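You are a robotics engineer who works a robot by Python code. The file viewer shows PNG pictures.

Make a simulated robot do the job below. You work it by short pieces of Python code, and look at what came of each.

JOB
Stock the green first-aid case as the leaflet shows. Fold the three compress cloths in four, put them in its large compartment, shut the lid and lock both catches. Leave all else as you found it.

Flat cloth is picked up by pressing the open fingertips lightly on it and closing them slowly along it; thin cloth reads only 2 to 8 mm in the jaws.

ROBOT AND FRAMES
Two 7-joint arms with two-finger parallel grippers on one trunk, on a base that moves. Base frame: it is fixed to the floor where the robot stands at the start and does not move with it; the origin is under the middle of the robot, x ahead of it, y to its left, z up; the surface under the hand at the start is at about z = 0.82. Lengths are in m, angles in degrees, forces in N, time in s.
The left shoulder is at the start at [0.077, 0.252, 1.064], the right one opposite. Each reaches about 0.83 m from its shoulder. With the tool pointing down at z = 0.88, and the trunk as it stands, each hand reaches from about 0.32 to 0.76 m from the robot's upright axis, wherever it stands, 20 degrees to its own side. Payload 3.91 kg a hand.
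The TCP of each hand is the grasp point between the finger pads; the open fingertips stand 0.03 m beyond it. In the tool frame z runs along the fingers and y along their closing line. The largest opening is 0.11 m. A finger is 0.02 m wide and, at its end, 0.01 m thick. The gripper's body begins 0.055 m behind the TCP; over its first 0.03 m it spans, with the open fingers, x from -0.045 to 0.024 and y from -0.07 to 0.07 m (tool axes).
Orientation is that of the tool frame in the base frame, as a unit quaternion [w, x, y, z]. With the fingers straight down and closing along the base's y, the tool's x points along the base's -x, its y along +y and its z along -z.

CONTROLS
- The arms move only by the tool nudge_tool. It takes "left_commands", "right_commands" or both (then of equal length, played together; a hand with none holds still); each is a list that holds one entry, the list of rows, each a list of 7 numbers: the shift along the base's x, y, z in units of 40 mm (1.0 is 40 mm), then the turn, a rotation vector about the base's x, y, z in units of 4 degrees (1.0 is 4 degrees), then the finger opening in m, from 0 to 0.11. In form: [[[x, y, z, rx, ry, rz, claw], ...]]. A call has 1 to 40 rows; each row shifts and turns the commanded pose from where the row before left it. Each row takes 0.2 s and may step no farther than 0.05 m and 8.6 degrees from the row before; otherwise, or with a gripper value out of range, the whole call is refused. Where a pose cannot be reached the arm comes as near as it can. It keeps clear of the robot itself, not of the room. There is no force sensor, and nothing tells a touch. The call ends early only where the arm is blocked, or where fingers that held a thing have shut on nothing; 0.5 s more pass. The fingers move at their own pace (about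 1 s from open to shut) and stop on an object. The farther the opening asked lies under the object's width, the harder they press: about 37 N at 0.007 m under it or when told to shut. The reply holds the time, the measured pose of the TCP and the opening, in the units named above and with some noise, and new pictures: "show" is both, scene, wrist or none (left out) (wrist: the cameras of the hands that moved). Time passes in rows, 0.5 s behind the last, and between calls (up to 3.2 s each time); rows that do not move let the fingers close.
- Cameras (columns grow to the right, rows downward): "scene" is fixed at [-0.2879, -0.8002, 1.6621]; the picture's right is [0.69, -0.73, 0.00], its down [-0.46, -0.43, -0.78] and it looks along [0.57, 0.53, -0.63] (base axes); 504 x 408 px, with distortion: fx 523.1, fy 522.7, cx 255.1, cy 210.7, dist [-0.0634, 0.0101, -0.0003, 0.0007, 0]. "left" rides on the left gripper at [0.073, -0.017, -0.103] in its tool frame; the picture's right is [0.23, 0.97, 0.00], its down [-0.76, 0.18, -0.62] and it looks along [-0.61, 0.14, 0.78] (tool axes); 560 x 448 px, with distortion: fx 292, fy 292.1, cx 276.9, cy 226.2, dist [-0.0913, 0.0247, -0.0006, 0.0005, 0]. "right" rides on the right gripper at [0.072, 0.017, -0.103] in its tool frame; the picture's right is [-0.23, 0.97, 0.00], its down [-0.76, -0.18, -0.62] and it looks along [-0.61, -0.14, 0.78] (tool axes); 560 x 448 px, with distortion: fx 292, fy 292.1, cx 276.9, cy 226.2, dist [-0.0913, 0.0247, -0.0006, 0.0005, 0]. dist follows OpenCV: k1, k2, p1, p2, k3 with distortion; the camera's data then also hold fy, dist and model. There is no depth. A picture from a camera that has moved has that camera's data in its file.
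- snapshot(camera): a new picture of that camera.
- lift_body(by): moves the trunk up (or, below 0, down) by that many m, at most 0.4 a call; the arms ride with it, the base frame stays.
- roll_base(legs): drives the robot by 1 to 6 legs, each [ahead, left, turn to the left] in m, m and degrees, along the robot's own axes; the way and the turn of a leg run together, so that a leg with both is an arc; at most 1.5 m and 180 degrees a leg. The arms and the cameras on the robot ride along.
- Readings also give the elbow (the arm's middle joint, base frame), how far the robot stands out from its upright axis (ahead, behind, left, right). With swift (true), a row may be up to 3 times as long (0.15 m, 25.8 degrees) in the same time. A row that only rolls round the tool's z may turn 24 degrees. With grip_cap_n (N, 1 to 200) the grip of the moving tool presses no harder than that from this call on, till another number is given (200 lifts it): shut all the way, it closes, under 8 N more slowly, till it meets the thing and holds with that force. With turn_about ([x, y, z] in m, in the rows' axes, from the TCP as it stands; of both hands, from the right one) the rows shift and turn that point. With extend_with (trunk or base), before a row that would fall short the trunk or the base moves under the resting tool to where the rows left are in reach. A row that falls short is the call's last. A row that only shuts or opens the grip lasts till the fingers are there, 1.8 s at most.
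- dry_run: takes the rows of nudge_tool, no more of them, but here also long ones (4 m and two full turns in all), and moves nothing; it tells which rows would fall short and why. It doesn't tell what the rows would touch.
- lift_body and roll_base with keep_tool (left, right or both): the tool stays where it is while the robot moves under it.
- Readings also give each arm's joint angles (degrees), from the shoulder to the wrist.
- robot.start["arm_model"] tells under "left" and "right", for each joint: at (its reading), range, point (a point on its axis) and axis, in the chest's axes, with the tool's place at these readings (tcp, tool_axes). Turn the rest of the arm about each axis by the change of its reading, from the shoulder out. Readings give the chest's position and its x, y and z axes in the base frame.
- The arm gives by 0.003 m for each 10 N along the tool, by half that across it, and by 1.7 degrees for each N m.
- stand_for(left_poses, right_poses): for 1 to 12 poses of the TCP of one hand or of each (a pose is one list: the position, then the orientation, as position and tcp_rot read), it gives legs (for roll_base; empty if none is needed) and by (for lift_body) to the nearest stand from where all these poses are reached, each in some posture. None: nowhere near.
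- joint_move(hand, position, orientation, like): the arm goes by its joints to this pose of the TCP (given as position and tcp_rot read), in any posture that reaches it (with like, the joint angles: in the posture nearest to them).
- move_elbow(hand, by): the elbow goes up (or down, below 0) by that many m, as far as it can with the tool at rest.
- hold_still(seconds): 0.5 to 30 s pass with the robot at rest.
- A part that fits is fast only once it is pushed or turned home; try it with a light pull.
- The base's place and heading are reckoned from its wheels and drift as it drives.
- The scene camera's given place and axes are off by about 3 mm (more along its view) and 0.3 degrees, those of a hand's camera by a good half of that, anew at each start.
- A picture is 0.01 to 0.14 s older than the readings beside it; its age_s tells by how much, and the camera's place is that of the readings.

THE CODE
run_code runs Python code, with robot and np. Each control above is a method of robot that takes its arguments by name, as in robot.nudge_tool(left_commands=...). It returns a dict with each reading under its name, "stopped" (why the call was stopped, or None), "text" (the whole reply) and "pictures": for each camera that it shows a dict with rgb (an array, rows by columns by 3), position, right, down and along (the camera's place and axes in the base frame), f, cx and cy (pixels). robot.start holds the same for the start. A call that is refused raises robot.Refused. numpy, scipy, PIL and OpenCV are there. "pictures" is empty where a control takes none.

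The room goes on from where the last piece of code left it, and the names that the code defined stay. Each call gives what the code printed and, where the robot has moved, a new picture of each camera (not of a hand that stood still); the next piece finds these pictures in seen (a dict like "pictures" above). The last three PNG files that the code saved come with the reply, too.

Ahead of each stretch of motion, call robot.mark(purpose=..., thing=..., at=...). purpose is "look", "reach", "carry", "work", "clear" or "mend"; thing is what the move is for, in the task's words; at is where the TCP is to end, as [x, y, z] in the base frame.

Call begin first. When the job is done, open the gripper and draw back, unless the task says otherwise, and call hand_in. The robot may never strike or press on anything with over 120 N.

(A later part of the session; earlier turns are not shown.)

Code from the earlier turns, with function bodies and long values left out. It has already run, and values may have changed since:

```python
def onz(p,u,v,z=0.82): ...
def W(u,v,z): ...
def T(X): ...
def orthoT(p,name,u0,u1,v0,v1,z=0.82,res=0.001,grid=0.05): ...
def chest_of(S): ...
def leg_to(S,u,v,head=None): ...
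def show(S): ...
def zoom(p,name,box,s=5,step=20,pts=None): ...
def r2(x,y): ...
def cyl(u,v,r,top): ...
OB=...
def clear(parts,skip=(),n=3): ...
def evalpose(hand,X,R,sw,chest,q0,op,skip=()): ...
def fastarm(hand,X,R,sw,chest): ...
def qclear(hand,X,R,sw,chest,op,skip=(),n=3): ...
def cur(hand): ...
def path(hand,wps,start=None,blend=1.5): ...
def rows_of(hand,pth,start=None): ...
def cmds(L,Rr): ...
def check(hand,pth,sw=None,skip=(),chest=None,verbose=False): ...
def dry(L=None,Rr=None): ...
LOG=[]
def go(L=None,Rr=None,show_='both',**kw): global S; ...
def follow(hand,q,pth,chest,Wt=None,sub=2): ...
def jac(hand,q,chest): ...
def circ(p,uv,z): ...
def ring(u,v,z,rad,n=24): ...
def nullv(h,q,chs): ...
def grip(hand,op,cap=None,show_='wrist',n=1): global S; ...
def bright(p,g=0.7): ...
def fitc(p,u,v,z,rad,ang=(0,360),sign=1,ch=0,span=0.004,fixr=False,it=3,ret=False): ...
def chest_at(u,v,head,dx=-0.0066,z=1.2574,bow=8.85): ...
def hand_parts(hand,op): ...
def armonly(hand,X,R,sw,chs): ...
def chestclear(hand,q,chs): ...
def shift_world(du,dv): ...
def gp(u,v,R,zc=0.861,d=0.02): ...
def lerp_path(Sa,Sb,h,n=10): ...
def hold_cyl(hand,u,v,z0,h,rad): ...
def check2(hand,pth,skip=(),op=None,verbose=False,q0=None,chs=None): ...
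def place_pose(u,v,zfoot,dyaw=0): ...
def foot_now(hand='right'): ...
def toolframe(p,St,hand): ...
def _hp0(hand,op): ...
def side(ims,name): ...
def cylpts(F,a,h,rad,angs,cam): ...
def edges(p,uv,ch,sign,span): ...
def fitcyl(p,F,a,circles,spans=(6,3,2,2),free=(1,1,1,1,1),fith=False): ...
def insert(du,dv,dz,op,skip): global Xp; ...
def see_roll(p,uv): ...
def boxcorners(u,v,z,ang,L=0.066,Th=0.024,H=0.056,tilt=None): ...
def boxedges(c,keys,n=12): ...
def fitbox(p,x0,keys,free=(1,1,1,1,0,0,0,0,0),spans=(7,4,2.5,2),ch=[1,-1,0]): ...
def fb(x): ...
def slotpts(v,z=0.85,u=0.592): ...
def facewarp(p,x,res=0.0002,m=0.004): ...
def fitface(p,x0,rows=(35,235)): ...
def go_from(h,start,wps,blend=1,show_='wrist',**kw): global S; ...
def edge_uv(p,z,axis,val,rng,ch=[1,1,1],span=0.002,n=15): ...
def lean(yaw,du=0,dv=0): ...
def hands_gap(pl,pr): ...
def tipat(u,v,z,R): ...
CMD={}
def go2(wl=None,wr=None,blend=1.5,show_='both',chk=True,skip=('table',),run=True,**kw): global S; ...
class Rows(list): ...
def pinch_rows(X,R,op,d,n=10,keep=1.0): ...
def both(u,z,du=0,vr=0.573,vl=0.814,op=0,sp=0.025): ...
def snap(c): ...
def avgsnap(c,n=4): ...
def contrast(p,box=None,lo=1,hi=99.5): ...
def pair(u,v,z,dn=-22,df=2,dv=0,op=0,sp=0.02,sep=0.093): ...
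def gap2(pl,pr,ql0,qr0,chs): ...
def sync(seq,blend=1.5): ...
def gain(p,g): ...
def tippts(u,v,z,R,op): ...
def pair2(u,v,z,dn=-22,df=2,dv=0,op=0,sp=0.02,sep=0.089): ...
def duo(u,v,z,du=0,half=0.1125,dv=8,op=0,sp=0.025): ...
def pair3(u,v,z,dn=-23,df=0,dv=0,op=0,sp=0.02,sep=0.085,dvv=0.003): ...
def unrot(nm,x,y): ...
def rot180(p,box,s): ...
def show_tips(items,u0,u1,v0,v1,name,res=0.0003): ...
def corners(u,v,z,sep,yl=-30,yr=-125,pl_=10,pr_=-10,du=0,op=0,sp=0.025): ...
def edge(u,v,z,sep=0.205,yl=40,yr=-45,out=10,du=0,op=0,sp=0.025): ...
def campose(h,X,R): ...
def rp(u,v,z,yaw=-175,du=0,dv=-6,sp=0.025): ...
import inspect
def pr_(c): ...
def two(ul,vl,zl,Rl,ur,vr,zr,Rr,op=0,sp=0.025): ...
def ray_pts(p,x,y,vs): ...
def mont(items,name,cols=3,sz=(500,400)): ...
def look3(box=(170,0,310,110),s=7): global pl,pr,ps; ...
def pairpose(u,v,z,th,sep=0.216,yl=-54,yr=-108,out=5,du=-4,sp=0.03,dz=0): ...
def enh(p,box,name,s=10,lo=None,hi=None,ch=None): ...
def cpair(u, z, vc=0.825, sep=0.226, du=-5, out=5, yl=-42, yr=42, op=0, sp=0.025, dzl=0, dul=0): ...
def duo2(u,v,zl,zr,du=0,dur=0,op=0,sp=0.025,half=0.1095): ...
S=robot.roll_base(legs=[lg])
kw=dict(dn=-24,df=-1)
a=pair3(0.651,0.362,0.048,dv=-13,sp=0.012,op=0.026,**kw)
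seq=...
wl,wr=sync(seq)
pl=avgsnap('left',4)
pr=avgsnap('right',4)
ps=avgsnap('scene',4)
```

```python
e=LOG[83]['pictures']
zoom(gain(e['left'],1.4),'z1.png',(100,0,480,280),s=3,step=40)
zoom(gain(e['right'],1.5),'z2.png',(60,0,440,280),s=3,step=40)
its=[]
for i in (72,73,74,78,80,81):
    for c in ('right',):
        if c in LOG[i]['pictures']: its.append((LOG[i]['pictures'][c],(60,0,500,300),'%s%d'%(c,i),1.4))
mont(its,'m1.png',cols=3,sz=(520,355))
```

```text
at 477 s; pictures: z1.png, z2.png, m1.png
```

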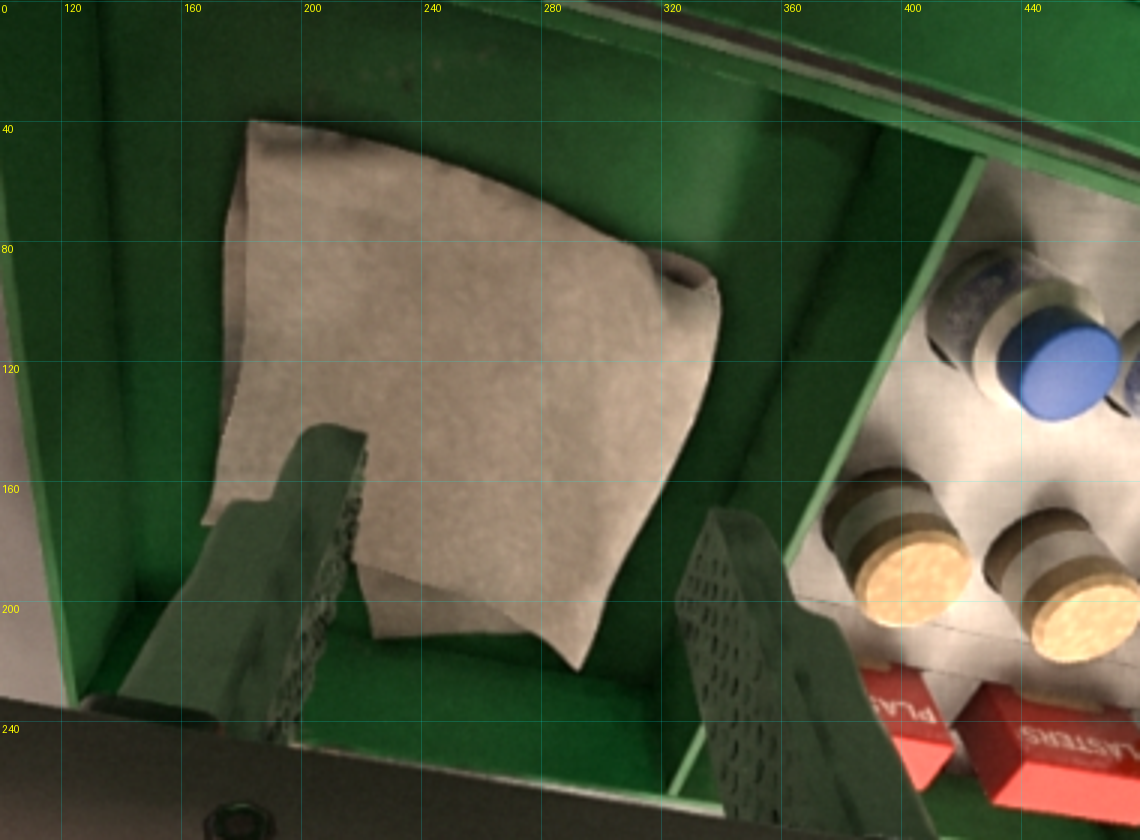

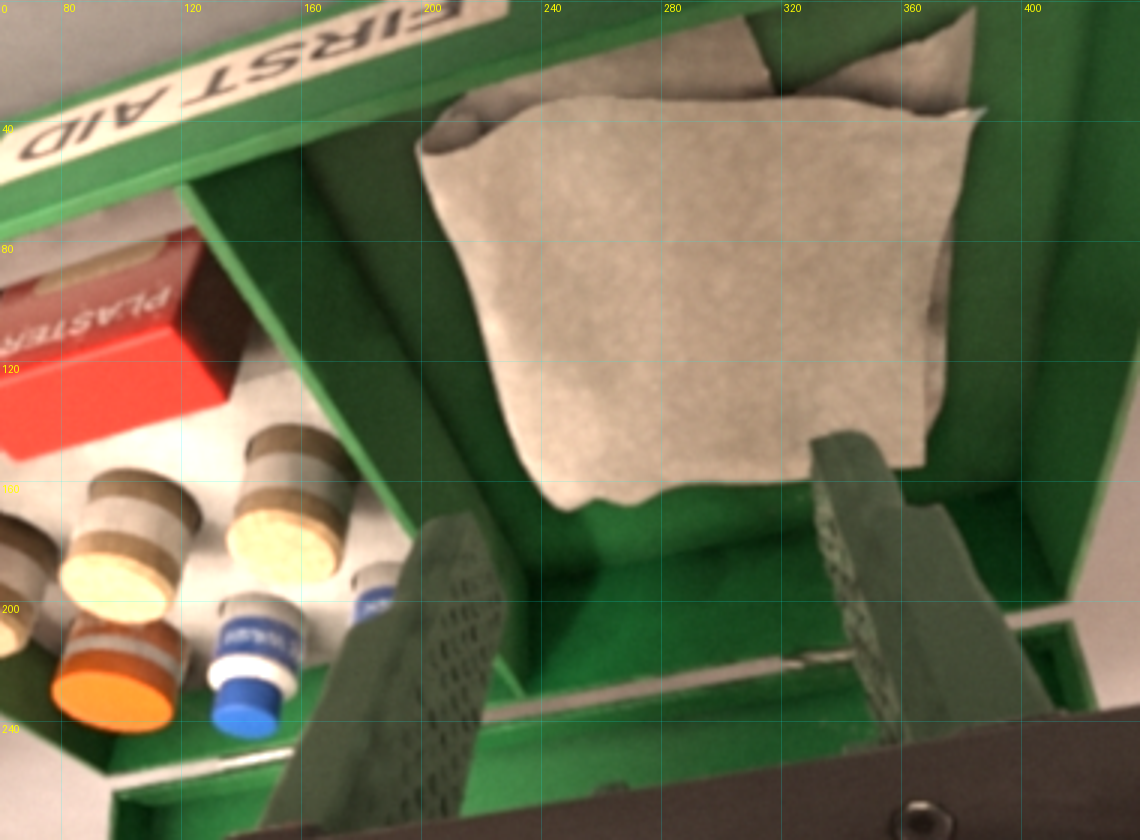

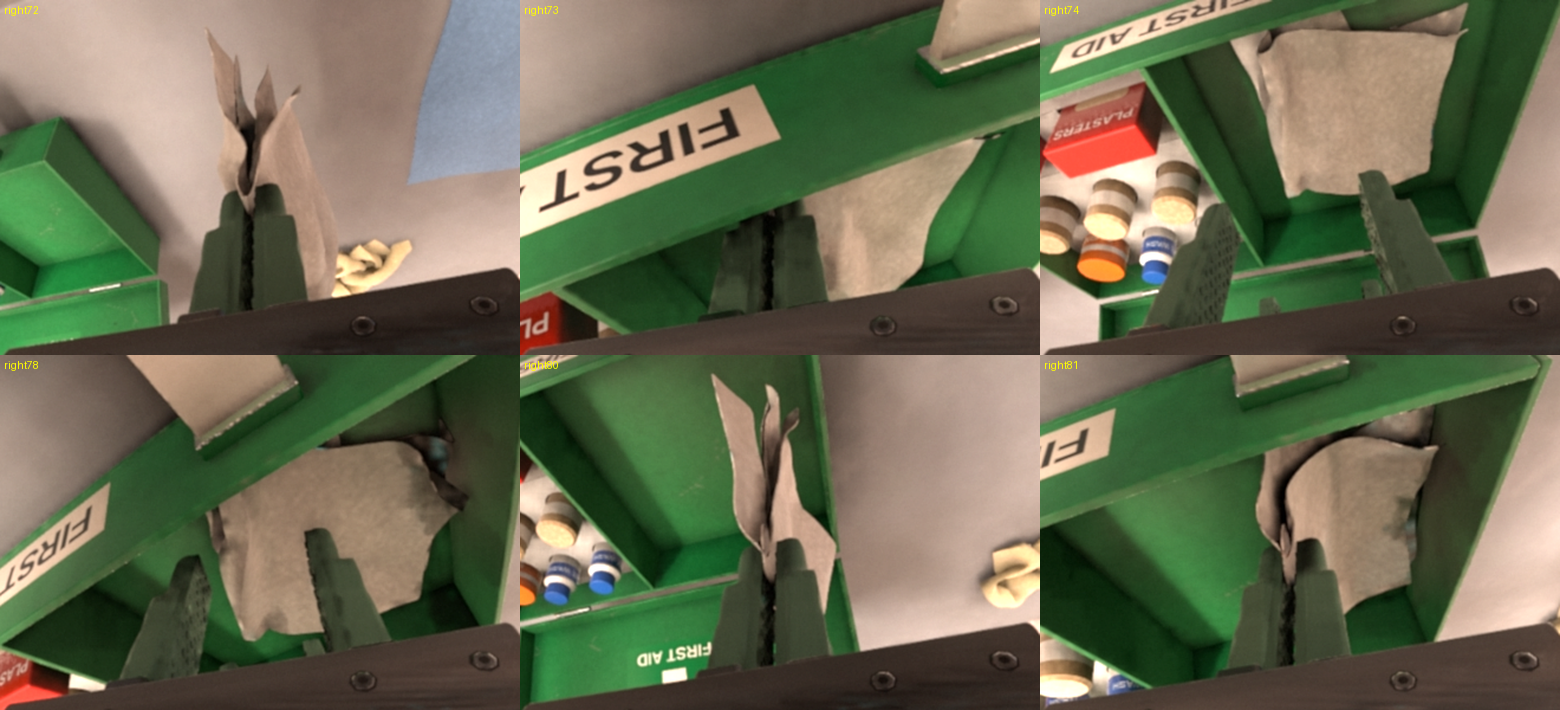

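```python
ps=avgsnap('scene',12)
p0=LOG[113]['pictures']['scene']
zoom(gain(ps,1.15),'z.png',(270,15,390,150),s=8,step=10)
zoom(gain(ps,1.0),'z1.png',(190,105,290,195),s=11,step=10)
print(OB if not isinstance(OB,dict) else {k:v for k,v in OB.items()})
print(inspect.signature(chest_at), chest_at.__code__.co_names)
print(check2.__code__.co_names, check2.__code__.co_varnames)
print(robot.start['arm_model']['right'])
```

```text
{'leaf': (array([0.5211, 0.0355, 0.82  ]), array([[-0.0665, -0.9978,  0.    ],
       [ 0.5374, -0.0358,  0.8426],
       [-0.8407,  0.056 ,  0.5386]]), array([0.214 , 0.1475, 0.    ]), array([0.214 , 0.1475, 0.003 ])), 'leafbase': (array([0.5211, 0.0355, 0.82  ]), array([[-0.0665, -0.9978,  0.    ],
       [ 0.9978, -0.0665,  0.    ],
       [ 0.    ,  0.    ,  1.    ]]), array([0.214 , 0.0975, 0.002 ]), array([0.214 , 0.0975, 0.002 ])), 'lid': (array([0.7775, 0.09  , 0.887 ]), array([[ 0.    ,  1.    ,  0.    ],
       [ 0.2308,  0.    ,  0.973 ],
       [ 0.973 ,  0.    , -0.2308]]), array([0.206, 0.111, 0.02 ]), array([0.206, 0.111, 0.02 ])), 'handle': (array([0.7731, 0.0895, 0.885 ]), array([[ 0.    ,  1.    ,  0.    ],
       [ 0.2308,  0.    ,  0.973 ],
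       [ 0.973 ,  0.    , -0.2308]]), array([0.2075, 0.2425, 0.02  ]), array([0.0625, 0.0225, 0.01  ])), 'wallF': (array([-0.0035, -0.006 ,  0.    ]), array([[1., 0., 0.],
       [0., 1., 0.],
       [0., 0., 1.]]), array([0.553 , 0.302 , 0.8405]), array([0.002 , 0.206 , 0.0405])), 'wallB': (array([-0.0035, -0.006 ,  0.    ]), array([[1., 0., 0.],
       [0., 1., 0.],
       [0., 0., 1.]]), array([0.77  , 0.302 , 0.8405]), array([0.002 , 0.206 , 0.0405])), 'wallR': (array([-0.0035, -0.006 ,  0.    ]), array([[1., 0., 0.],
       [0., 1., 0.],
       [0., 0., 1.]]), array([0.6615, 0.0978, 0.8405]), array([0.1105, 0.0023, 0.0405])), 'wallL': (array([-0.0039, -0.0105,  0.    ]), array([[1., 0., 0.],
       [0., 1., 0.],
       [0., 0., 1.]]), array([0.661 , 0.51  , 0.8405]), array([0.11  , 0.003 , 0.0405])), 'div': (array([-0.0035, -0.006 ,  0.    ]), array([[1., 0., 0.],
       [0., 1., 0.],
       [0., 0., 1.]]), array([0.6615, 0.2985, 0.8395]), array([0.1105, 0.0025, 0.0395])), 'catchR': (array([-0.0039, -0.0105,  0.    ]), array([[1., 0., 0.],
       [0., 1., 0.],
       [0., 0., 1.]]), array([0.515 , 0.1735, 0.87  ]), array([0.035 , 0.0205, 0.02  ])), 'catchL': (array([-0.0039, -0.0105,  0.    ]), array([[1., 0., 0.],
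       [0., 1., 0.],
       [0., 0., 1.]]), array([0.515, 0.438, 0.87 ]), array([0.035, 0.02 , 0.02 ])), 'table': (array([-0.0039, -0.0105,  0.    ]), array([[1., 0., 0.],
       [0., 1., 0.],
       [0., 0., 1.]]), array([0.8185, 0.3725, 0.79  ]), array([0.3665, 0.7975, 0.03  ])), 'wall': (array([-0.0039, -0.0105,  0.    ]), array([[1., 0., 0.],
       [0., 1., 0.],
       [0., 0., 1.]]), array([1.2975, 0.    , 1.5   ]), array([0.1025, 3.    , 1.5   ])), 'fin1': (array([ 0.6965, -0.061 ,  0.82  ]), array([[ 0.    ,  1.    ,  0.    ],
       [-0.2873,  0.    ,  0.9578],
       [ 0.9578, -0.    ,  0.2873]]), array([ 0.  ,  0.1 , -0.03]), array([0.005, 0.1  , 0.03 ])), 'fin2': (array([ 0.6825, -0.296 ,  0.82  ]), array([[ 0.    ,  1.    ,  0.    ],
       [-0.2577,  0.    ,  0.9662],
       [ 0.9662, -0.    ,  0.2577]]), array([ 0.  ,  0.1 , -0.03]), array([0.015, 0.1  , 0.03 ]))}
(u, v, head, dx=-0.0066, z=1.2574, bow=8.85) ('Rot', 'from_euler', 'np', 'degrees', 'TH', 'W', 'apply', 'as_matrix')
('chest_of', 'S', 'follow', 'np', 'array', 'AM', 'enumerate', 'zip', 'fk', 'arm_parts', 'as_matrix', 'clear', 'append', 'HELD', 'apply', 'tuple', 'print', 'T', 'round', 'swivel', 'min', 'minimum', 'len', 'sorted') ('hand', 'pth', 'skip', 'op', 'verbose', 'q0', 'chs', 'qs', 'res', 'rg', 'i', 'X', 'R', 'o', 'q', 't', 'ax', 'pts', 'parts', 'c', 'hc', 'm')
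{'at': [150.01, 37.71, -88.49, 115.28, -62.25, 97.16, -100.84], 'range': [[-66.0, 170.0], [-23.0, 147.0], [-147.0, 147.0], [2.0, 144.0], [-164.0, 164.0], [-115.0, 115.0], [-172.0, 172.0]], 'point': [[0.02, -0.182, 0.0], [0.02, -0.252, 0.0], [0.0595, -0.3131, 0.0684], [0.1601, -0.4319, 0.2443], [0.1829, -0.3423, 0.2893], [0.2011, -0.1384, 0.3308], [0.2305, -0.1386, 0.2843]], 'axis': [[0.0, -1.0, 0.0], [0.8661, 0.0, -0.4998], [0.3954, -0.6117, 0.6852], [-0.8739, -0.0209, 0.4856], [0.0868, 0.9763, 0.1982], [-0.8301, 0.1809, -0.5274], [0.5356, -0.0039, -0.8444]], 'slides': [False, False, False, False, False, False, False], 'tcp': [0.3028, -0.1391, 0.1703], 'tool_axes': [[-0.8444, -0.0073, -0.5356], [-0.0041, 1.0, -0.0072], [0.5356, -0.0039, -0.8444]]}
at 477 s; pictures: z.png, z1.png
```

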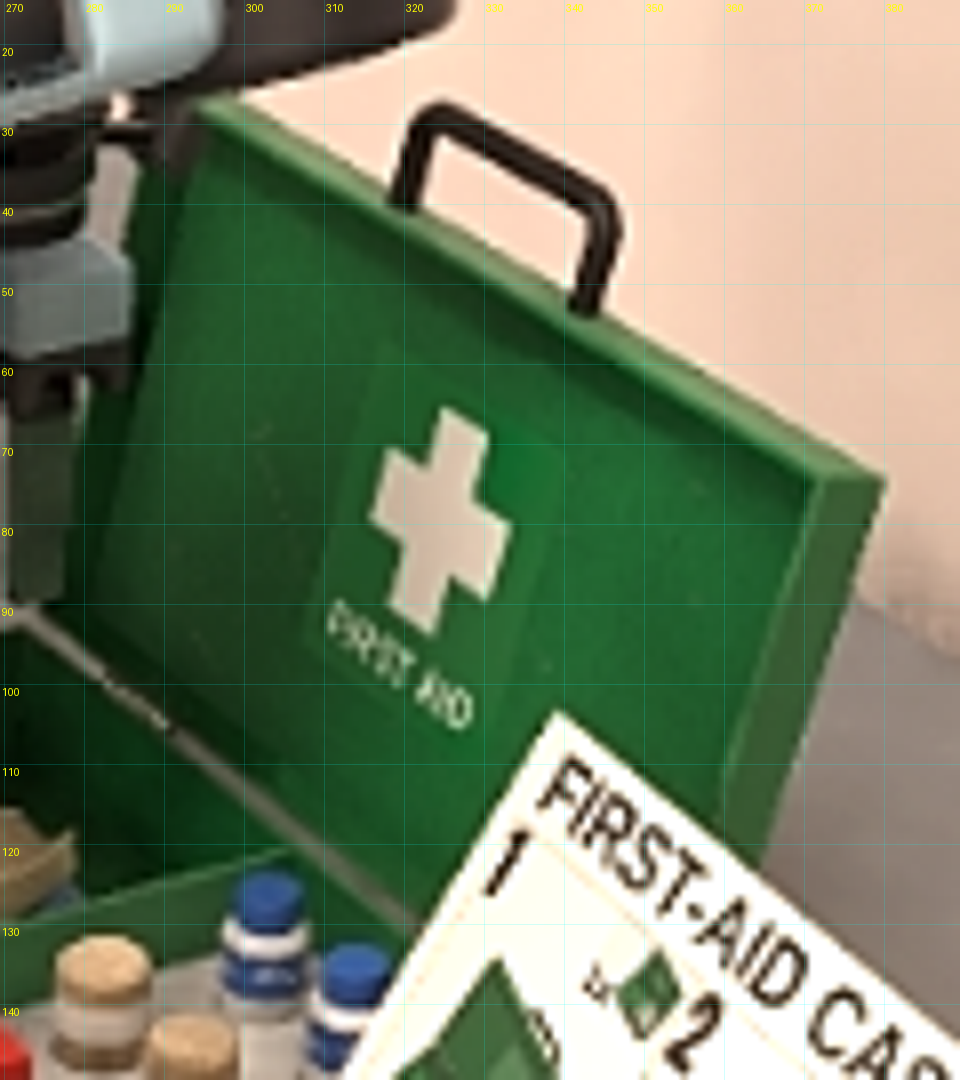

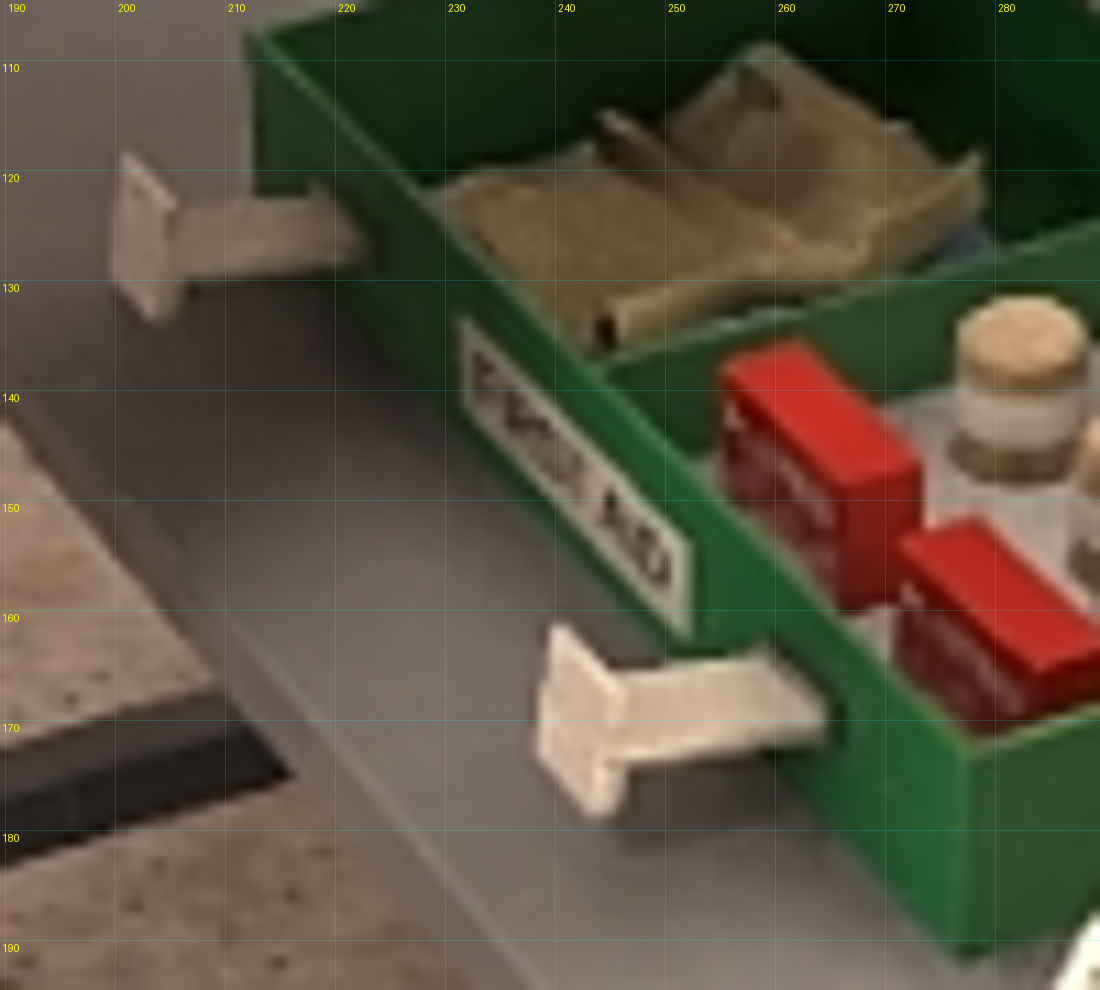

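```python
def onplane(p,x,y,axis,val):
    P=T(p['position']); Q=T(onz(p,x,y,0.82)) if True else None
    d=Q-P; t=(val-P[axis])/d[axis]; return P+t*d
o=lambda x,y,a,v: np.round(onplane(ps,x-0.5,y-0.5,a,v),4)
FRb=o(277.3,192,2,0.82); print('FR bottom',FRb,'FR top',o(277.5,172,1,FRb[1]))
zr=o(277.5,172,1,FRb[1])[2]
FL=o(212.0,107.5,2,zr); print('FL top',FL); BL=o(271,92.3,2,zr); print('BL top',BL)
uw=FRb[0]
for nm,pts in (('R',dict(h_r=(264.5,170),h_l=(259,163.8),arm_r=(246,173.5),hook_r_top=(245.3,167.8),hook_l_top=(240.2,161.3),tab_r_bot=(243.8,178.8),tab_l_bot=(238.4,172.3))),
               ('L',dict(h_r=(222,127),h_l=(217.5,122),arm_r=(206,129.8),hook_r_top=(205.2,123.7),hook_l_top=(200.8,118.3),tab_r_bot=(203.8,133.8),tab_l_bot=(199.6,128.5)))):
    hr=o(*pts['h_r'],0,uw-0.006); hl=o(*pts['h_l'],0,uw-0.006); print(nm,'hinge',hr,hl)
    for k in ('arm_r','hook_r_top','tab_r_bot'): print('  ',k,o(*pts[k],1,hr[1]))
    for k in ('hook_l_top','tab_l_bot'): print('  ',k,o(*pts[k],1,hl[1]))
vr=FRb[1]; vl=FL[1]; vm=(vr+vl)/2
print('lid top right inner',o(371.5,74.5,1,vr),'outer',o(380.3,74.3,1,vr),'lid lower',o(359.3,119,1,vr),o(364.8,122.5,1,vr))
for half in (0.05,0.055,0.06):
    print(half,'post feet',o(319.7,40.3,1,vm+half),o(342.3,53.5,1,vm-half),'bar ends',o(323.3,28.3,1,vm+half),o(346,40.5,1,vm-half))
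print('bar mid',o(334.6,34.4,1,vm))
```

```text
FR bottom [0.5626 0.1126 0.82  ] FR top [0.5612 0.1126 0.8856]
FL top [0.5577 0.5175 0.8856]
BL top [0.773  0.5226 0.8856]
R hinge [0.5566 0.1737 0.8564] [0.5566 0.2051 0.858 ]
   arm_r [0.5002 0.1737 0.8633]
   hook_r_top [0.4983 0.1737 0.8823]
   tab_r_bot [0.4934 0.1737 0.8483]
   hook_l_top [0.4991 0.2051 0.8842]
   tab_l_bot [0.493  0.2051 0.8504]
L hinge [0.5566 0.4446 0.8528] [0.5566 0.4775 0.854 ]
   arm_r [0.5031 0.4446 0.8576]
   hook_r_top [0.5019 0.4446 0.879 ]
   tab_r_bot [0.4951 0.4446 0.8458]
   hook_l_top [0.5019 0.4775 0.8814]
   tab_l_bot [0.4955 0.4775 0.8475]
lid top right inner [0.8316 0.1126 1.1   ] outer [0.8611 0.1126 1.0944] lid lower [0.8113 0.1126 0.9767] [0.8323 0.1126 0.9606]
0.05 post feet [0.8412 0.365  1.1027] [0.85   0.265  1.0973] bar ends [0.8506 0.365  1.1364] [0.858 0.265 1.133]
0.055 post feet [0.8447 0.37   1.1004] [0.8461 0.26   1.0998] bar ends [0.8541 0.37   1.1343] [0.8541 0.26   1.1353]
0.06 post feet [0.8482 0.375  1.0981] [0.8422 0.2551 1.1024] bar ends [0.8577 0.375  1.1321] [0.8502 0.2551 1.1377]
bar mid [0.855  0.315  1.1342]
at 477 s; pictures: none, as the robot has not moved
```

```python
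R_=lean(-90,-60,0); print([np.round(T(R_.apply(e))-T(np.zeros(3)),3) for e in np.eye(3)])
print(chest_at(0.1,0.42,0)); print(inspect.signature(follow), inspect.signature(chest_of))
HG=np.array([0.771,0.888]); RB=0.2585; VB=0.297
def barpos(phi):
    a=np.radians(phi+3.3); return np.array([HG[0]-RB*np.cos(a),VB,HG[1]+RB*np.sin(a)])
def barpose(phi,tilt,back=0.0,depth=0.012):
    R=lean(-90,-tilt,0); b=W(*barpos(phi)); return b+R.apply([0,0,depth-0.03-back]),R
def tilt_of(phi,t1=60,t0=42): return t0+(t1-t0)*phi/103
def lidpath(t1,t0,op=0.02):
    w=[barpose(103,t1,0.07)+(0.04,0.035),barpose(103,t1)+(op,0.02)]
    for phi in (90,75,60,45,30,15,0): w.append(barpose(phi,tilt_of(phi,t1,t0))+(op,0.03))
    return w
import io,contextlib
qR=np.array(S['right_joint angles']); qL=np.array(S['left_joint angles'])
Xc,Rc=cur('right')[:2]
for bu,bv in ((0.16,0.42),(0.12,0.42),(0.08,0.42),(0.12,0.35),(0.12,0.5)):
    for t1,t0 in ((60,42),(50,35)):
        sh=W(bu,bv,0)-W(0.2808,0.4185,0)
        st=(Xc+sh,Rc,0.05)
        try:
            pth=path('right',lidpath(t1,t0),start=st)
            print(bu,bv,t1,t0,end=' ')
            check2('right',pth,skip=('table','lid','handle'),q0=qR,chs=chest_at(bu,bv,0))
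        except Exception as ex: print('err',repr(ex))
```

```text
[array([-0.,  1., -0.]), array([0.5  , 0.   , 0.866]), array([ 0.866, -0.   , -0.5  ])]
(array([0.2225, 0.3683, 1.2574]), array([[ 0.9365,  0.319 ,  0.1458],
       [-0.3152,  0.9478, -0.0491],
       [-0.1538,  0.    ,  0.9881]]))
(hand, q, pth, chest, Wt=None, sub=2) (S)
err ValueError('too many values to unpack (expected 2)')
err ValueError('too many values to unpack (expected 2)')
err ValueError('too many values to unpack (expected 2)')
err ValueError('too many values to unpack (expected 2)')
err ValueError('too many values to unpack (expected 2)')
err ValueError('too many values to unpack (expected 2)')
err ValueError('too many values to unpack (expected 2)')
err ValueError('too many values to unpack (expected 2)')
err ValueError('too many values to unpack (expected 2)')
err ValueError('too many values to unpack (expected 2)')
at 477 s; pictures: none, as the robot has not moved
```

```python
import traceback
for bu,bv in ((0.16,0.42),(0.12,0.42),(0.08,0.42),(0.12,0.35),(0.12,0.5)):
    for t1,t0 in ((60,42),(50,35)):
        sh=W(bu,bv,0)-W(0.2808,0.4185,0)
        st=(Xc+sh,Rc)
        try:
            pth=path('right',lidpath(t1,t0),start=st)
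            print(bu,bv,t1,t0,end=' ')
            check2('right',pth,skip=('table','lid','handle'),q0=qR,chs=chest_at(bu,bv,0))
        except Exception as ex: traceback.print_exc(); break
```

```text
0.16 0.42 60 42 right rows 34 end sw 2 limit margins [ 60.  35.  31.   4.  -3.  18. 118.] min clear [((0.027, 'fing', 'wallF'), 33), ((0.034, 'fing', 'wallF'), 32), ((0.049, 'fing', 'wallF'), 31)]
0.16 0.42 50 35 right rows 33 end sw 5 limit margins [ 59.  35.  31.   6.   8.  24. 118.] min clear [((0.026, 'fing', 'wallF'), 32), ((0.033, 'fing', 'wallF'), 31), ((0.052, 'fing', 'wallF'), 30)]
0.12 0.42 60 42 right rows 34 end sw 3 limit margins [ 60.  35.  35.  10.  -0.  25. 118.] min clear [((0.027, 'fing', 'wallF'), 33), ((0.034, 'fing', 'wallF'), 32), ((0.049, 'fing', 'wallF'), 31)]
0.12 0.42 50 35 right rows 33 end sw 6 limit margins [ 59.  35.  34.  13.  11.  30. 118.] min clear [((0.026, 'fing', 'wallF'), 32), ((0.033, 'fing', 'wallF'), 31), ((0.052, 'fing', 'wallF'), 30)]
0.08 0.42 60 42 right rows 34 end sw 3 limit margins [ 60.  35.  35.  13.   3.  30. 118.] min clear [((0.027, 'fing', 'wallF'), 33), ((0.034, 'fing', 'wallF'), 32), ((0.049, 'fing', 'wallF'), 31)]
0.08 0.42 50 35 right rows 34 end sw 7 limit margins [ 59.  35.  35.  13.  14.  35. 118.] min clear [((0.026, 'fing', 'wallF'), 33), ((0.033, 'fing', 'wallF'), 32), ((0.051, 'fing', 'wallF'), 31)]
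0.12 0.35 60 42 right rows 34 end sw 0 limit margins [ 61.  35.  35.  13.   5.  20. 118.] min clear [((0.027, 'fing', 'wallF'), 33), ((0.034, 'fing', 'wallF'), 32), ((0.049, 'fing', 'wallF'), 31)]
0.12 0.35 50 35 right rows 33 end sw 4 limit margins [ 60.  33.  35.  13.  15.  26. 118.] min clear [((0.026, 'fing', 'wallF'), 32), ((0.033, 'fing', 'wallF'), 31), ((0.052, 'fing', 'wallF'), 30)]
0.12 0.5 60 42 right rows 34 end sw 7 limit margins [ 59.  36.  34.   6.  -5.  34. 118.] min clear [((0.027, 'fing', 'wallF'), 33), ((0.034, 'fing', 'wallF'), 32), ((0.049, 'fing', 'wallF'), 31)]
0.12 0.5 50 35 right rows 34 end sw 9 limit margins [ 58.  36.  33.   8.   7.  35. 118.] min clear [((0.026, 'fing', 'wallF'), 33), ((0.033, 'fing', 'wallF'), 32), ((0.051, 'fing', 'wallF'), 31)]
at 477 s; pictures: none, as the robot has not moved
```

```python
def catchP(al,H):   # tab's lower tip
    a=np.radians(al); return np.array([H[0]-0.061*np.cos(a)-0.016*np.sin(a), H[1]+0.061*np.sin(a)-0.016*np.cos(a)])
def catchpose(al,H,v,yaw,tilt,az=0,gap=0.0,over=0.008):
    # finger's upper face touches the tab 'over' behind the tip
    R=lean(yaw,-tilt*np.cos(np.radians(az)),-tilt*np.sin(np.radians(az)))
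    t=np.radians(tilt); z=np.array([np.sin(t),-np.cos(t)]); y=np.array([np.cos(t),np.sin(t)])
    p=catchP(al,H)+z*over-y*(0.010+gap)
    return tipat(p[0],v,p[1],R),R
def catchpath(H,v,yaw,t1,t0,az=0):
    w=[catchpose(7,H,v,yaw,t1,az,gap=0.012,over=-0.04)+(0,0.03),catchpose(7,H,v,yaw,t1,az,gap=0.005)+(0,0.015)]
    for al in (25,45,65,90): w.append(catchpose(al,H,v,yaw,t1+(t0-t1)*(al-7)/83,az)+(0,0.012))
    return w
HR=(0.543,0.857); HL=(0.547,0.851)
for bu,bv in ((0.14,0.33),(0.10,0.33),(0.06,0.33)):
    sh=W(bu,bv,0)-W(0.2808,0.4185,0)
    for t1,t0,az in ((45,45,0),(55,45,0),(55,45,25)):
        print('---',bu,bv,t1,t0,az)
        pth=path('right',lidpath(45,35)+[barpose(0,35,0.05)+(0.03,0.03)]+catchpath(HR,0.160,-90,t1,t0,az),start=(Xc+sh,Rc))
        check2('right',pth,skip=('lid','handle','catchR'),q0=qR,chs=chest_at(bu,bv,0))
        Xl,Rl=cur('left')[:2]
        pth=path('left',catchpath(HL,0.436,180,t1,t0,-az),start=(Xl+sh,Rl))
        check2('left',pth,skip=('lid','handle','catchL'),q0=qL,chs=chest_at(bu,bv,0))
```

```text
--- 0.14 0.33 45 45 0
right rows 52 end sw 22 limit margins [ 59.  31.   8.   5. -17.  17. 118.] min clear [((0.009, 'fing', 'table'), 42), ((0.015, 'fing', 'table'), 41), ((0.015, 'fing', 'table'), 43)]
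left rows 21 end sw 29 limit margins [66. 32.  5. 11. -3. 17. 28.] min clear [((0.003, 'fing', 'table'), 11), ((0.007, 'fing', 'table'), 10), ((0.011, 'fing', 'table'), 12)]
--- 0.14 0.33 55 45 0
right rows 52 end sw 26 limit margins [ 59.  31.   2.   8. -27.   9. 118.] min clear [((0.007, 'fing', 'table'), 42), ((0.009, 'fing', 'table'), 41), ((0.016, 'fing', 'table'), 40)]
left rows 21 end sw 32 limit margins [66. 27. -0. 14. -9.  7. 22.] min clear [((0.002, 'fing', 'table'), 11), ((0.003, 'fing', 'table'), 10), ((0.01, 'fing', 'table'), 9)]
--- 0.14 0.33 55 45 25
right rows 53 end sw 30 limit margins [ 59.  31.   4.   5. -51.  22. 118.] min clear [((0.004, 'fing', 'table'), 43), ((0.006, 'fing', 'table'), 42), ((0.012, 'fing', 'table'), 41)]
left rows 21 end sw 23 limit margins [ 67.  33.   9.   9. -42.  34.  32.] min clear [((-0.002, 'fing', 'table'), 11), ((0.001, 'fing', 'table'), 10), ((0.007, 'fing', 'table'), 12)]
--- 0.1 0.33 45 45 0
right rows 52 end sw 19 limit margins [ 60.  23.  14.  10. -15.  24. 118.] min clear [((0.009, 'fing', 'table'), 42), ((0.014, 'fing', 'table'), 43), ((0.015, 'fing', 'table'), 41)]
left rows 20 end sw 29 limit margins [67. 32.  8. 16. -2. 24. 34.] min clear [((0.003, 'fing', 'table'), 10), ((0.008, 'fing', 'table'), 9), ((0.01, 'fing', 'table'), 11)]
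--- 0.1 0.33 55 45 0
right rows 52 end sw 23 limit margins [ 60.  23.   8.  12. -26.  17. 118.] min clear [((0.007, 'fing', 'table'), 42), ((0.009, 'fing', 'table'), 41), ((0.016, 'fing', 'table'), 40)]
left rows 21 end sw 32 limit margins [ 66.  32.   3.  17. -10.  15.  27.] min clear [((0.002, 'fing', 'table'), 10), ((0.003, 'fing', 'table'), 11), ((0.008, 'fing', 'table'), 9)]
--- 0.1 0.33 55 45 25
right rows 53 end sw 24 limit margins [ 60.  23.  14.  10. -46.  28. 118.] min clear [((0.004, 'fing', 'table'), 43), ((0.006, 'fing', 'table'), 42), ((0.012, 'fing', 'table'), 41)]
left rows 21 end sw 22 limit margins [ 67.  33.  14.  13. -39.  42.  35.] min clear [((-0.001, 'fing', 'table'), 10), ((-0.001, 'fing', 'table'), 11), ((0.006, 'fing', 'table'), 9)]
--- 0.06 0.33 45 45 0
right rows 53 end sw 19 limit margins [ 60.   9.  18.  10. -11.  31. 115.] min clear [((0.009, 'fing', 'table'), 43), ((0.014, 'fing', 'table'), 44), ((0.015, 'fing', 'table'), 42)]
left rows 19 end sw 29 limit margins [67. 32. 11. 21. -1. 31. 39.] min clear [((0.003, 'fing', 'table'), 9), ((0.008, 'fing', 'table'), 10), ((0.01, 'fing', 'table'), 8)]
--- 0.06 0.33 55 45 0
right rows 53 end sw 165 limit margins [  60.  -54.   35. -108.   48.   35.  -33.] min clear [((0.007, 'fing', 'table'), 43), ((0.009, 'fing', 'table'), 42), ((0.016, 'fing', 'table'), 41)]
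left rows 21 end sw 32 limit margins [ 67.  32.   6.  21. -10.  22.  32.] min clear [((0.002, 'fing', 'table'), 10), ((0.003, 'fing', 'table'), 11), ((0.008, 'fing', 'table'), 9)]
--- 0.06 0.33 55 45 25
right rows 54 end sw 169 limit margins [  60.  -54.   35. -110.   48.   35.  -18.] min clear [((0.004, 'fing', 'table'), 44), ((0.006, 'fing', 'table'), 43), ((0.013, 'fing', 'table'), 42)]
left rows 21 end sw 22 limit margins [ 68.  33.  20.  18. -36.  42.  37.] min clear [((-0.001, 'fing', 'table'), 10), ((-0.001, 'fing', 'table'), 11), ((0.006, 'fing', 'table'), 9)]
at 477 s; pictures: none, as the robot has not moved
```

```python
def forkpose(al,H,v,yaw,tilt,az=0,gap=0.0,over=0.008,op=0.046):
    # the lower finger's pad touches the tab 'over' behind the finger's tip
    a=np.radians(az)
    R=lean(yaw+az,-tilt*np.cos(a),-tilt*np.sin(a))
    z=R.apply([0,0,1]); y=R.apply([0,1,0]); y=y if y[2]>0 else -y
    p=catchP(al,H); P=W(p[0],v,p[1])
    return P+z*(over-0.03)+y*(op/2-gap),R
def forkpath(H,v,yaw,t1,t0,az=0,op=0.046):
    w=[forkpose(7,H,v,yaw,t1,az,gap=0.008,over=-0.04)+(op,0.03),forkpose(7,H,v,yaw,t1,az,gap=0.005)+(op,0.015)]
    for al in (25,45,65,90): w.append(forkpose(al,H,v,yaw,t1+(t0-t1)*(al-7)/83,az)+(op,0.012))
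    return w
for bu,bv in ((0.13,0.33),(0.10,0.33),(0.13,0.28)):
    sh=W(bu,bv,0)-W(0.2808,0.4185,0)
    for t1,t0,az in ((38,38,0),(40,40,-15),(45,45,-25)):
        print('---',bu,bv,t1,t0,az)
        pth=path('right',lidpath(45,35)+[barpose(0,35,0.05)+(0.03,0.03)]+forkpath(HR,0.160,-90,t1,t0,az),start=(Xc+sh,Rc))
        check2('right',pth,skip=('lid','handle','catchR'),q0=qR,chs=chest_at(bu,bv,0))
        pth=path('left',forkpath(HL,0.436,90,t1,t0,-az),start=(Xl+sh,Rl))
        check2('left',pth,skip=('lid','handle','catchL'),q0=qL,chs=chest_at(bu,bv,0))
```

```text
--- 0.13 0.33 38 38 0
right rows 51 end sw 17 limit margins [ 59.  29.  19.   6.  -3.  23. 118.] min clear [((0.017, 'fing', 'table'), 41), ((0.02, 'fing', 'wallF'), 42), ((0.022, 'fing', 'wallF'), 43)]
left rows 26 end sw 46 limit margins [53. 29.  1. 12. 10. 38. 90.] min clear [((0.011, 'fing', 'table'), 16), ((0.015, 'fing', 'wallF'), 18), ((0.016, 'fing', 'table'), 17)]
--- 0.13 0.33 40 40 -15
right rows 51 end sw 13 limit margins [ 59.  29.  22.   9.   3.  16. 118.] min clear [((0.017, 'fing', 'table'), 41), ((0.02, 'fing', 'wallF'), 42), ((0.023, 'fing', 'wallF'), 43)]
left rows 24 end sw 45 limit margins [54. 22.  3. 17. 22. 32. 90.] min clear [((0.011, 'fing', 'table'), 14), ((0.015, 'fing', 'table'), 15), ((0.016, 'fing', 'wallF'), 16)]
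--- 0.13 0.33 45 45 -25
right rows 51 end sw 10 limit margins [ 59.  29.  24.  13.   5.   5. 118.] min clear [((0.016, 'fing', 'table'), 41), ((0.022, 'fing', 'table'), 42), ((0.023, 'fing', 'table'), 40)]
left rows 24 end sw 46 limit margins [56. 15.  2. 22. 31. 27. 89.] min clear [((0.01, 'fing', 'table'), 14), ((0.015, 'fing', 'table'), 13), ((0.018, 'fing', 'table'), 15)]
--- 0.1 0.33 38 38 0
right rows 51 end sw 16 limit margins [ 60.  24.  22.  10.  -0.  27. 118.] min clear [((0.017, 'fing', 'table'), 41), ((0.02, 'fing', 'wallF'), 42), ((0.022, 'fing', 'wallF'), 43)]
left rows 26 end sw 45 limit margins [54. 31.  2. 16. 11. 40. 90.] min clear [((0.011, 'fing', 'table'), 16), ((0.015, 'fing', 'wallF'), 18), ((0.016, 'fing', 'table'), 17)]
--- 0.1 0.33 40 40 -15
right rows 51 end sw 12 limit margins [ 60.  23.  25.  13.   4.  21. 118.] min clear [((0.017, 'fing', 'table'), 41), ((0.02, 'fing', 'wallF'), 42), ((0.023, 'fing', 'wallF'), 43)]
left rows 24 end sw 44 limit margins [55. 25.  4. 21. 22. 35. 90.] min clear [((0.011, 'fing', 'table'), 14), ((0.015, 'fing', 'table'), 15), ((0.016, 'fing', 'wallF'), 16)]
--- 0.1 0.33 45 45 -25
right rows 51 end sw 10 limit margins [ 60.  23.  26.  13.   5.  10. 118.] min clear [((0.016, 'fing', 'table'), 41), ((0.022, 'fing', 'table'), 42), ((0.023, 'fing', 'table'), 40)]
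left rows 24 end sw 46 limit margins [56. 18.  3. 26. 30. 30. 89.] min clear [((0.01, 'fing', 'table'), 14), ((0.015, 'fing', 'table'), 13), ((0.018, 'fing', 'table'), 15)]
--- 0.13 0.28 38 38 0
right rows 51 end sw 17 limit margins [ 60.  20.  20.  10.   3.  22. 118.] min clear [((0.017, 'fing', 'table'), 41), ((0.02, 'fing', 'wallF'), 42), ((0.022, 'fing', 'wallF'), 43)]
left rows 26 end sw 48 limit margins [51. 31. -3.  8.  3. 38. 90.] min clear [((0.011, 'fing', 'table'), 16), ((0.015, 'fing', 'wallF'), 18), ((0.016, 'fing', 'table'), 17)]
--- 0.13 0.28 40 40 -15
right rows 51 end sw 12 limit margins [ 60.  20.  23.  13.   9.  14. 118.] min clear [((0.017, 'fing', 'table'), 41), ((0.02, 'fing', 'wallF'), 42), ((0.023, 'fing', 'wallF'), 43)]
left rows 24 end sw 47 limit margins [53. 30. -1. 12. 15. 32. 90.] min clear [((0.011, 'fing', 'table'), 14), ((0.015, 'fing', 'table'), 15), ((0.016, 'fing', 'wallF'), 16)]
--- 0.13 0.28 45 45 -25
right rows 51 end sw 10 limit margins [ 60.  20.  24.  13.  11.   4. 118.] min clear [((0.016, 'fing', 'table'), 41), ((0.022, 'fing', 'table'), 42), ((0.023, 'fing', 'table'), 40)]
left rows 24 end sw 48 limit margins [54. 23. -2. 16. 24. 26. 89.] min clear [((0.01, 'fing', 'table'), 14), ((0.015, 'fing', 'table'), 13), ((0.018, 'fing', 'table'), 15)]
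at 477 s; pictures: none, as the robot has not moved
```

```python
lg=leg_to(S,0.122,0.312); print(lg)
robot.mark(purpose='reach',thing='lid of the first-aid case',at=[float(x) for x in W(0.418,0.286,1.004)])
S=robot.roll_base(legs=[lg]); CMD.clear(); LOG.append(S); show(S)
pl=avgsnap('left',3); pr=avgsnap('right',3); ps=avgsnap('scene',3)
orthoT(gain(pl,1.3),'o1.png',0.42,0.70,0.08,0.54,z=0.881,res=0.0004,grid=0.02)
orthoT(gain(pr,1.3),'o2.png',0.42,0.82,0.08,0.54,z=0.887,res=0.0004,grid=0.02)
```

```text
[-0.15858978636053137, -0.10679282669450697, 0.1999999999999993]
t 479.4 stopped None | base uv [0.1216 0.3195] head -0.3 out [0.51, 0.28, 0.32, 0.37] chest [0.1101 0.3191 1.2574]
  left [0.534  0.2926 1.0007] ypr [-179.6    0.1    0. ] open 0.0493 elb [0.463 0.583 1.266] [102.1, 7.1, -105.0, 90.0, -86.4, 75.5, 82.4]
  right [0.4182 0.2888 1.0038] ypr [ 0.2 21.7  0.1] open 0.0488 elb [0.458 0.025 1.299] [108.5, 11.9, -113.0, 131.3, -116.2, 79.3, -55.9]
Traceback (most recent call last):
  File "code260", line 6, in <module>
    orthoT(gain(pl,1.3),'o1.png',0.42,0.70,0.08,0.54,z=0.881,res=0.0004,grid=0.02)
    ~~~~~~^^^^^^^^^^^^^^^^^^^^^^^^^^^^^^^^^^^^^^^^^^^^^^^^^^^^^^^^^^^^^^^^^^^^^^^^
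  File "code6", line 5, in orthoT
    im=Image.fromarray(warp(p,W(u1,v1,z),-EV,-EU,v1-v0,u1-u0,res)); d=ImageDraw.Draw(im,'RGBA')
                       ~~~~^^^^^^^^^^^^^^^^^^^^^^^^^^^^^^^^^^^^^^
  File "code2", line 29, in warp
    uv=np.nan_to_num(proj(p,X.reshape(-1,3)),nan=-10).reshape(X.shape[0],X.shape[1],2).astype(np.float32)
                     ~~~~^^^^^^^^^^^^^^^^^^^
  File "code2", line 15, in proj
    X=np.atleast_2d(np.array(X,float)); c=(X-np.array(p['position']))@Rc(p).T
                                                                      ~~^^^
TypeError: 'scipy.spatial.transform._rotation.Rotation' object is not callable
at 479 s; pictures: scene, right, left
```

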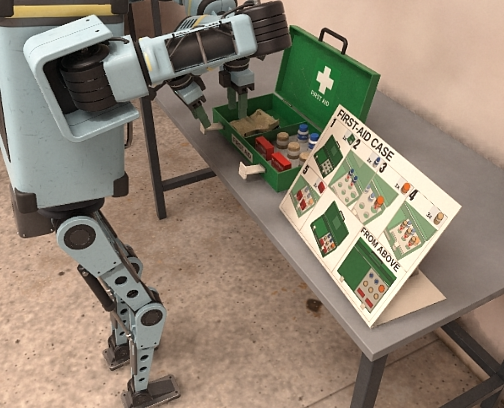

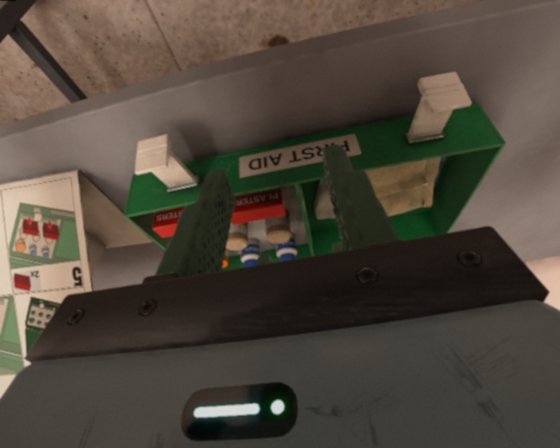

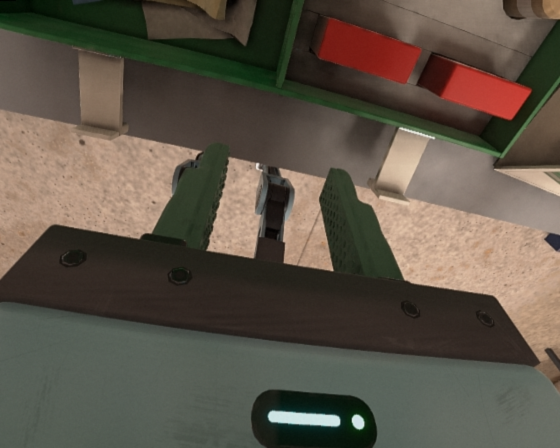

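```python
Xc0,Rc0=Xc,Rc
def Rc(p): return np.array([p['right'],p['down'],p['along']],float)
import types
# check that no other helper name was overwritten
bad=set()
for n,f in list(globals().items()):
    if isinstance(f,types.FunctionType) and f.__globals__ is globals():
        import dis
        ins=list(dis.get_instructions(f))
        for i in ins:
            if i.opname=='LOAD_GLOBAL' and i.argval in ('a','b','d','s','o','e','P','HG','HR','HL','RB','VB','FL','BL','Rb','Xb','u0','kw','vc','vr','vl','vm','zr','uw','st','sh','box','im','pts','half','two','Xl','Rl','Xr','Rr','qR','qL','R_','f1','f2','p0','p1','p2','seq','its'): bad.add((n,i.argval))
print(sorted(bad))
orthoT(gain(pl,1.3),'o1.png',0.42,0.70,0.08,0.54,z=0.881,res=0.0004,grid=0.02)
zoom(gain(pr,1.4),'z1.png',(110,120,250,230),s=8,step=10)
zoom(gain(pr,1.4),'z2.png',(390,60,520,170),s=8,step=10)
```

```text
[('barpos', 'HG'), ('barpos', 'RB'), ('barpos', 'VB'), ('cpair', 'two'), ('pairpose', 'two')]
at 479 s; pictures: o1.png, z1.png, z2.png
```

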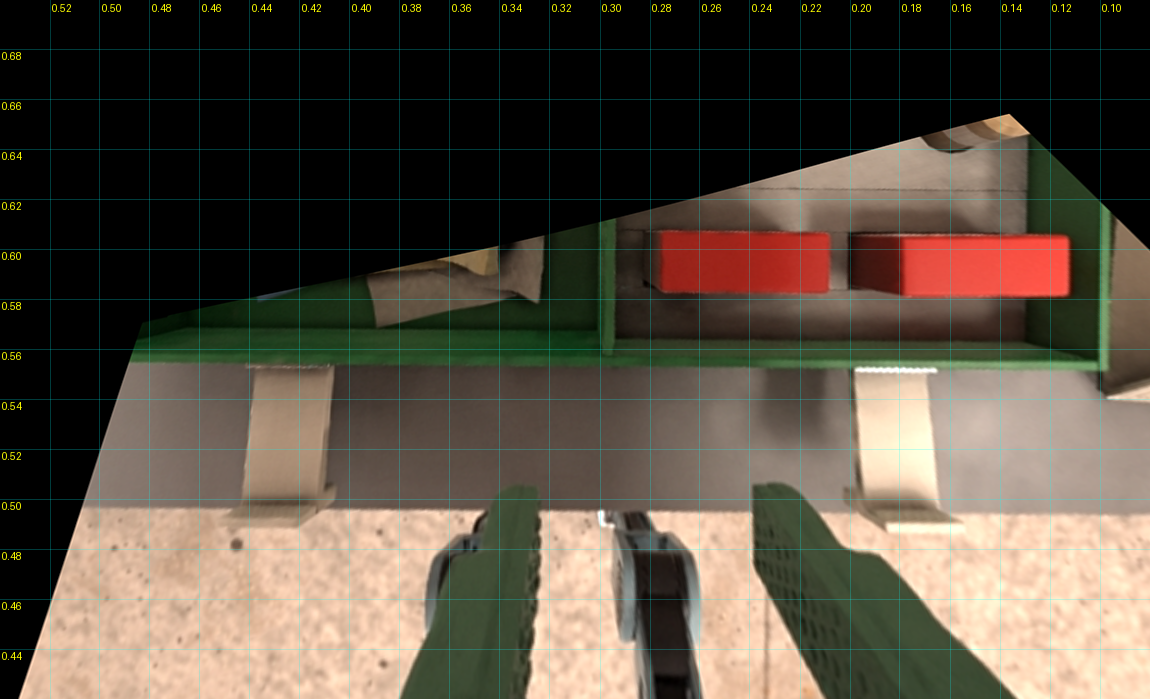

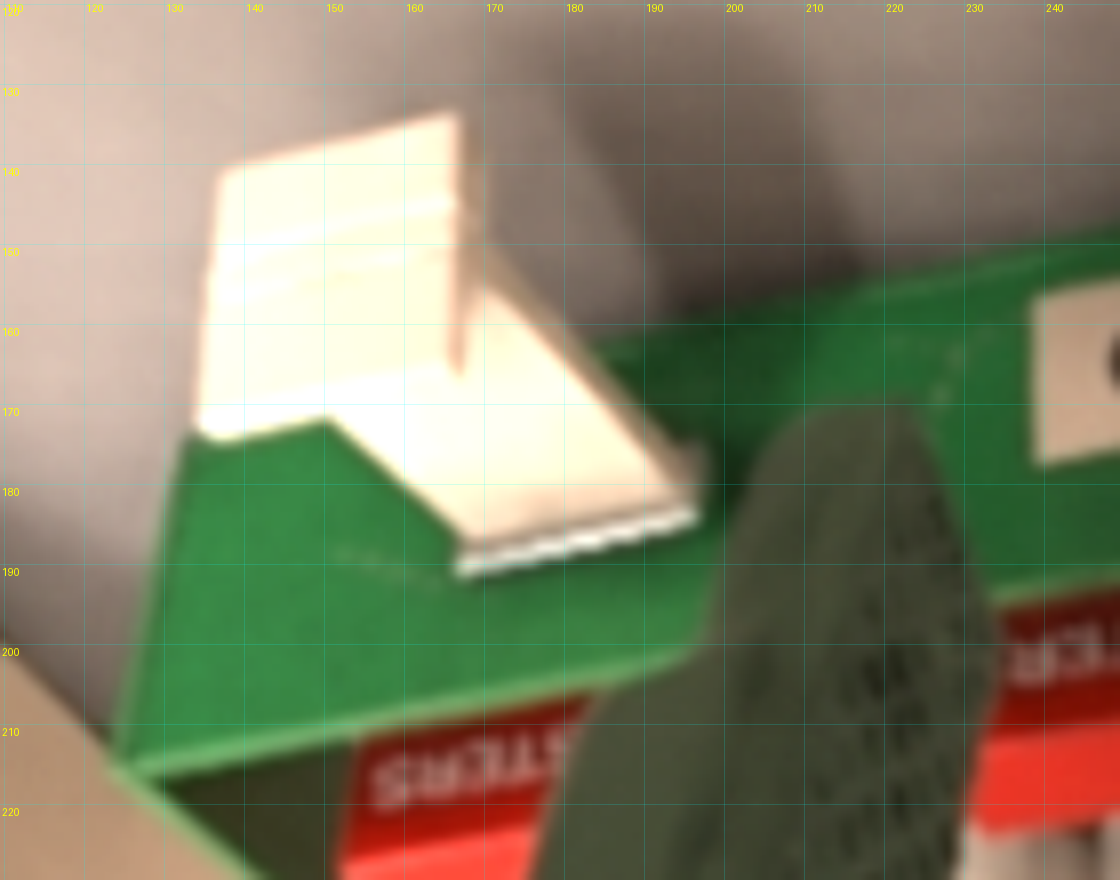

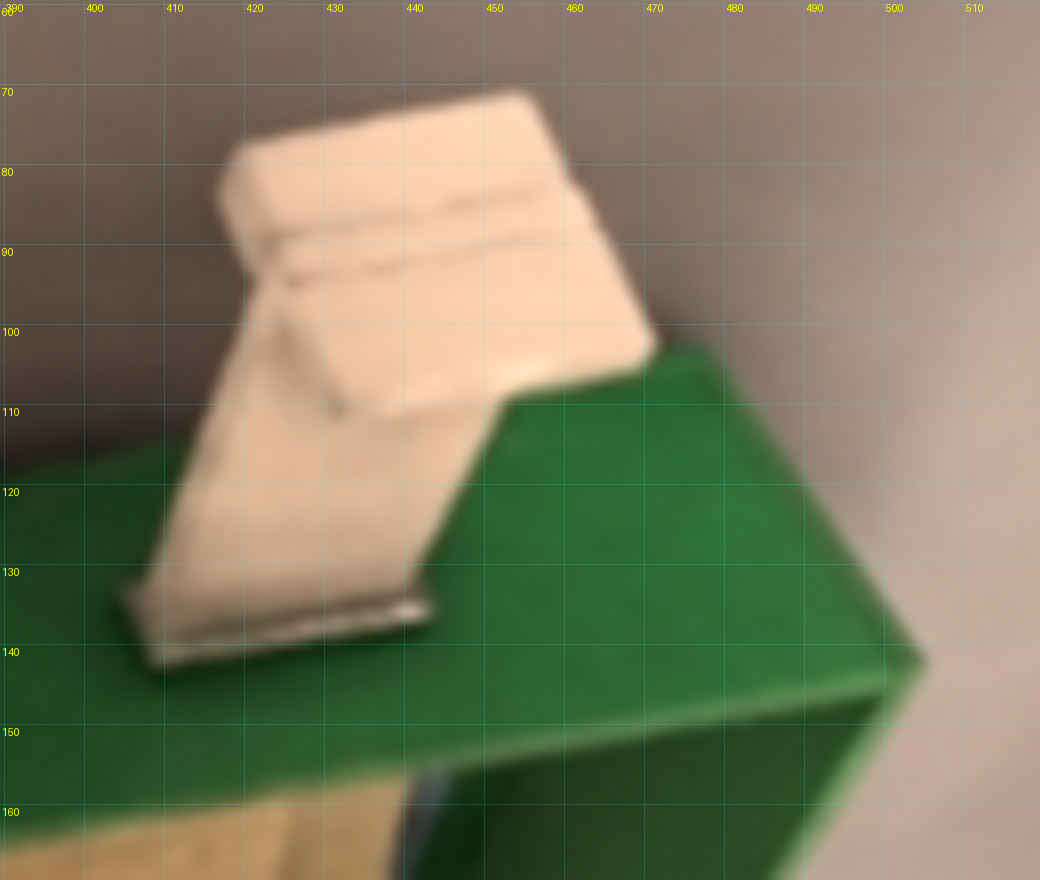

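```python
zoom(gain(pl,1.4),'z3.png',(55,35,155,150),s=8,step=10)
zoom(gain(pl,1.4),'z4.png',(350,110,520,215),s=7,step=10)
```

```text
at 479 s; pictures: z3.png, z4.png
```

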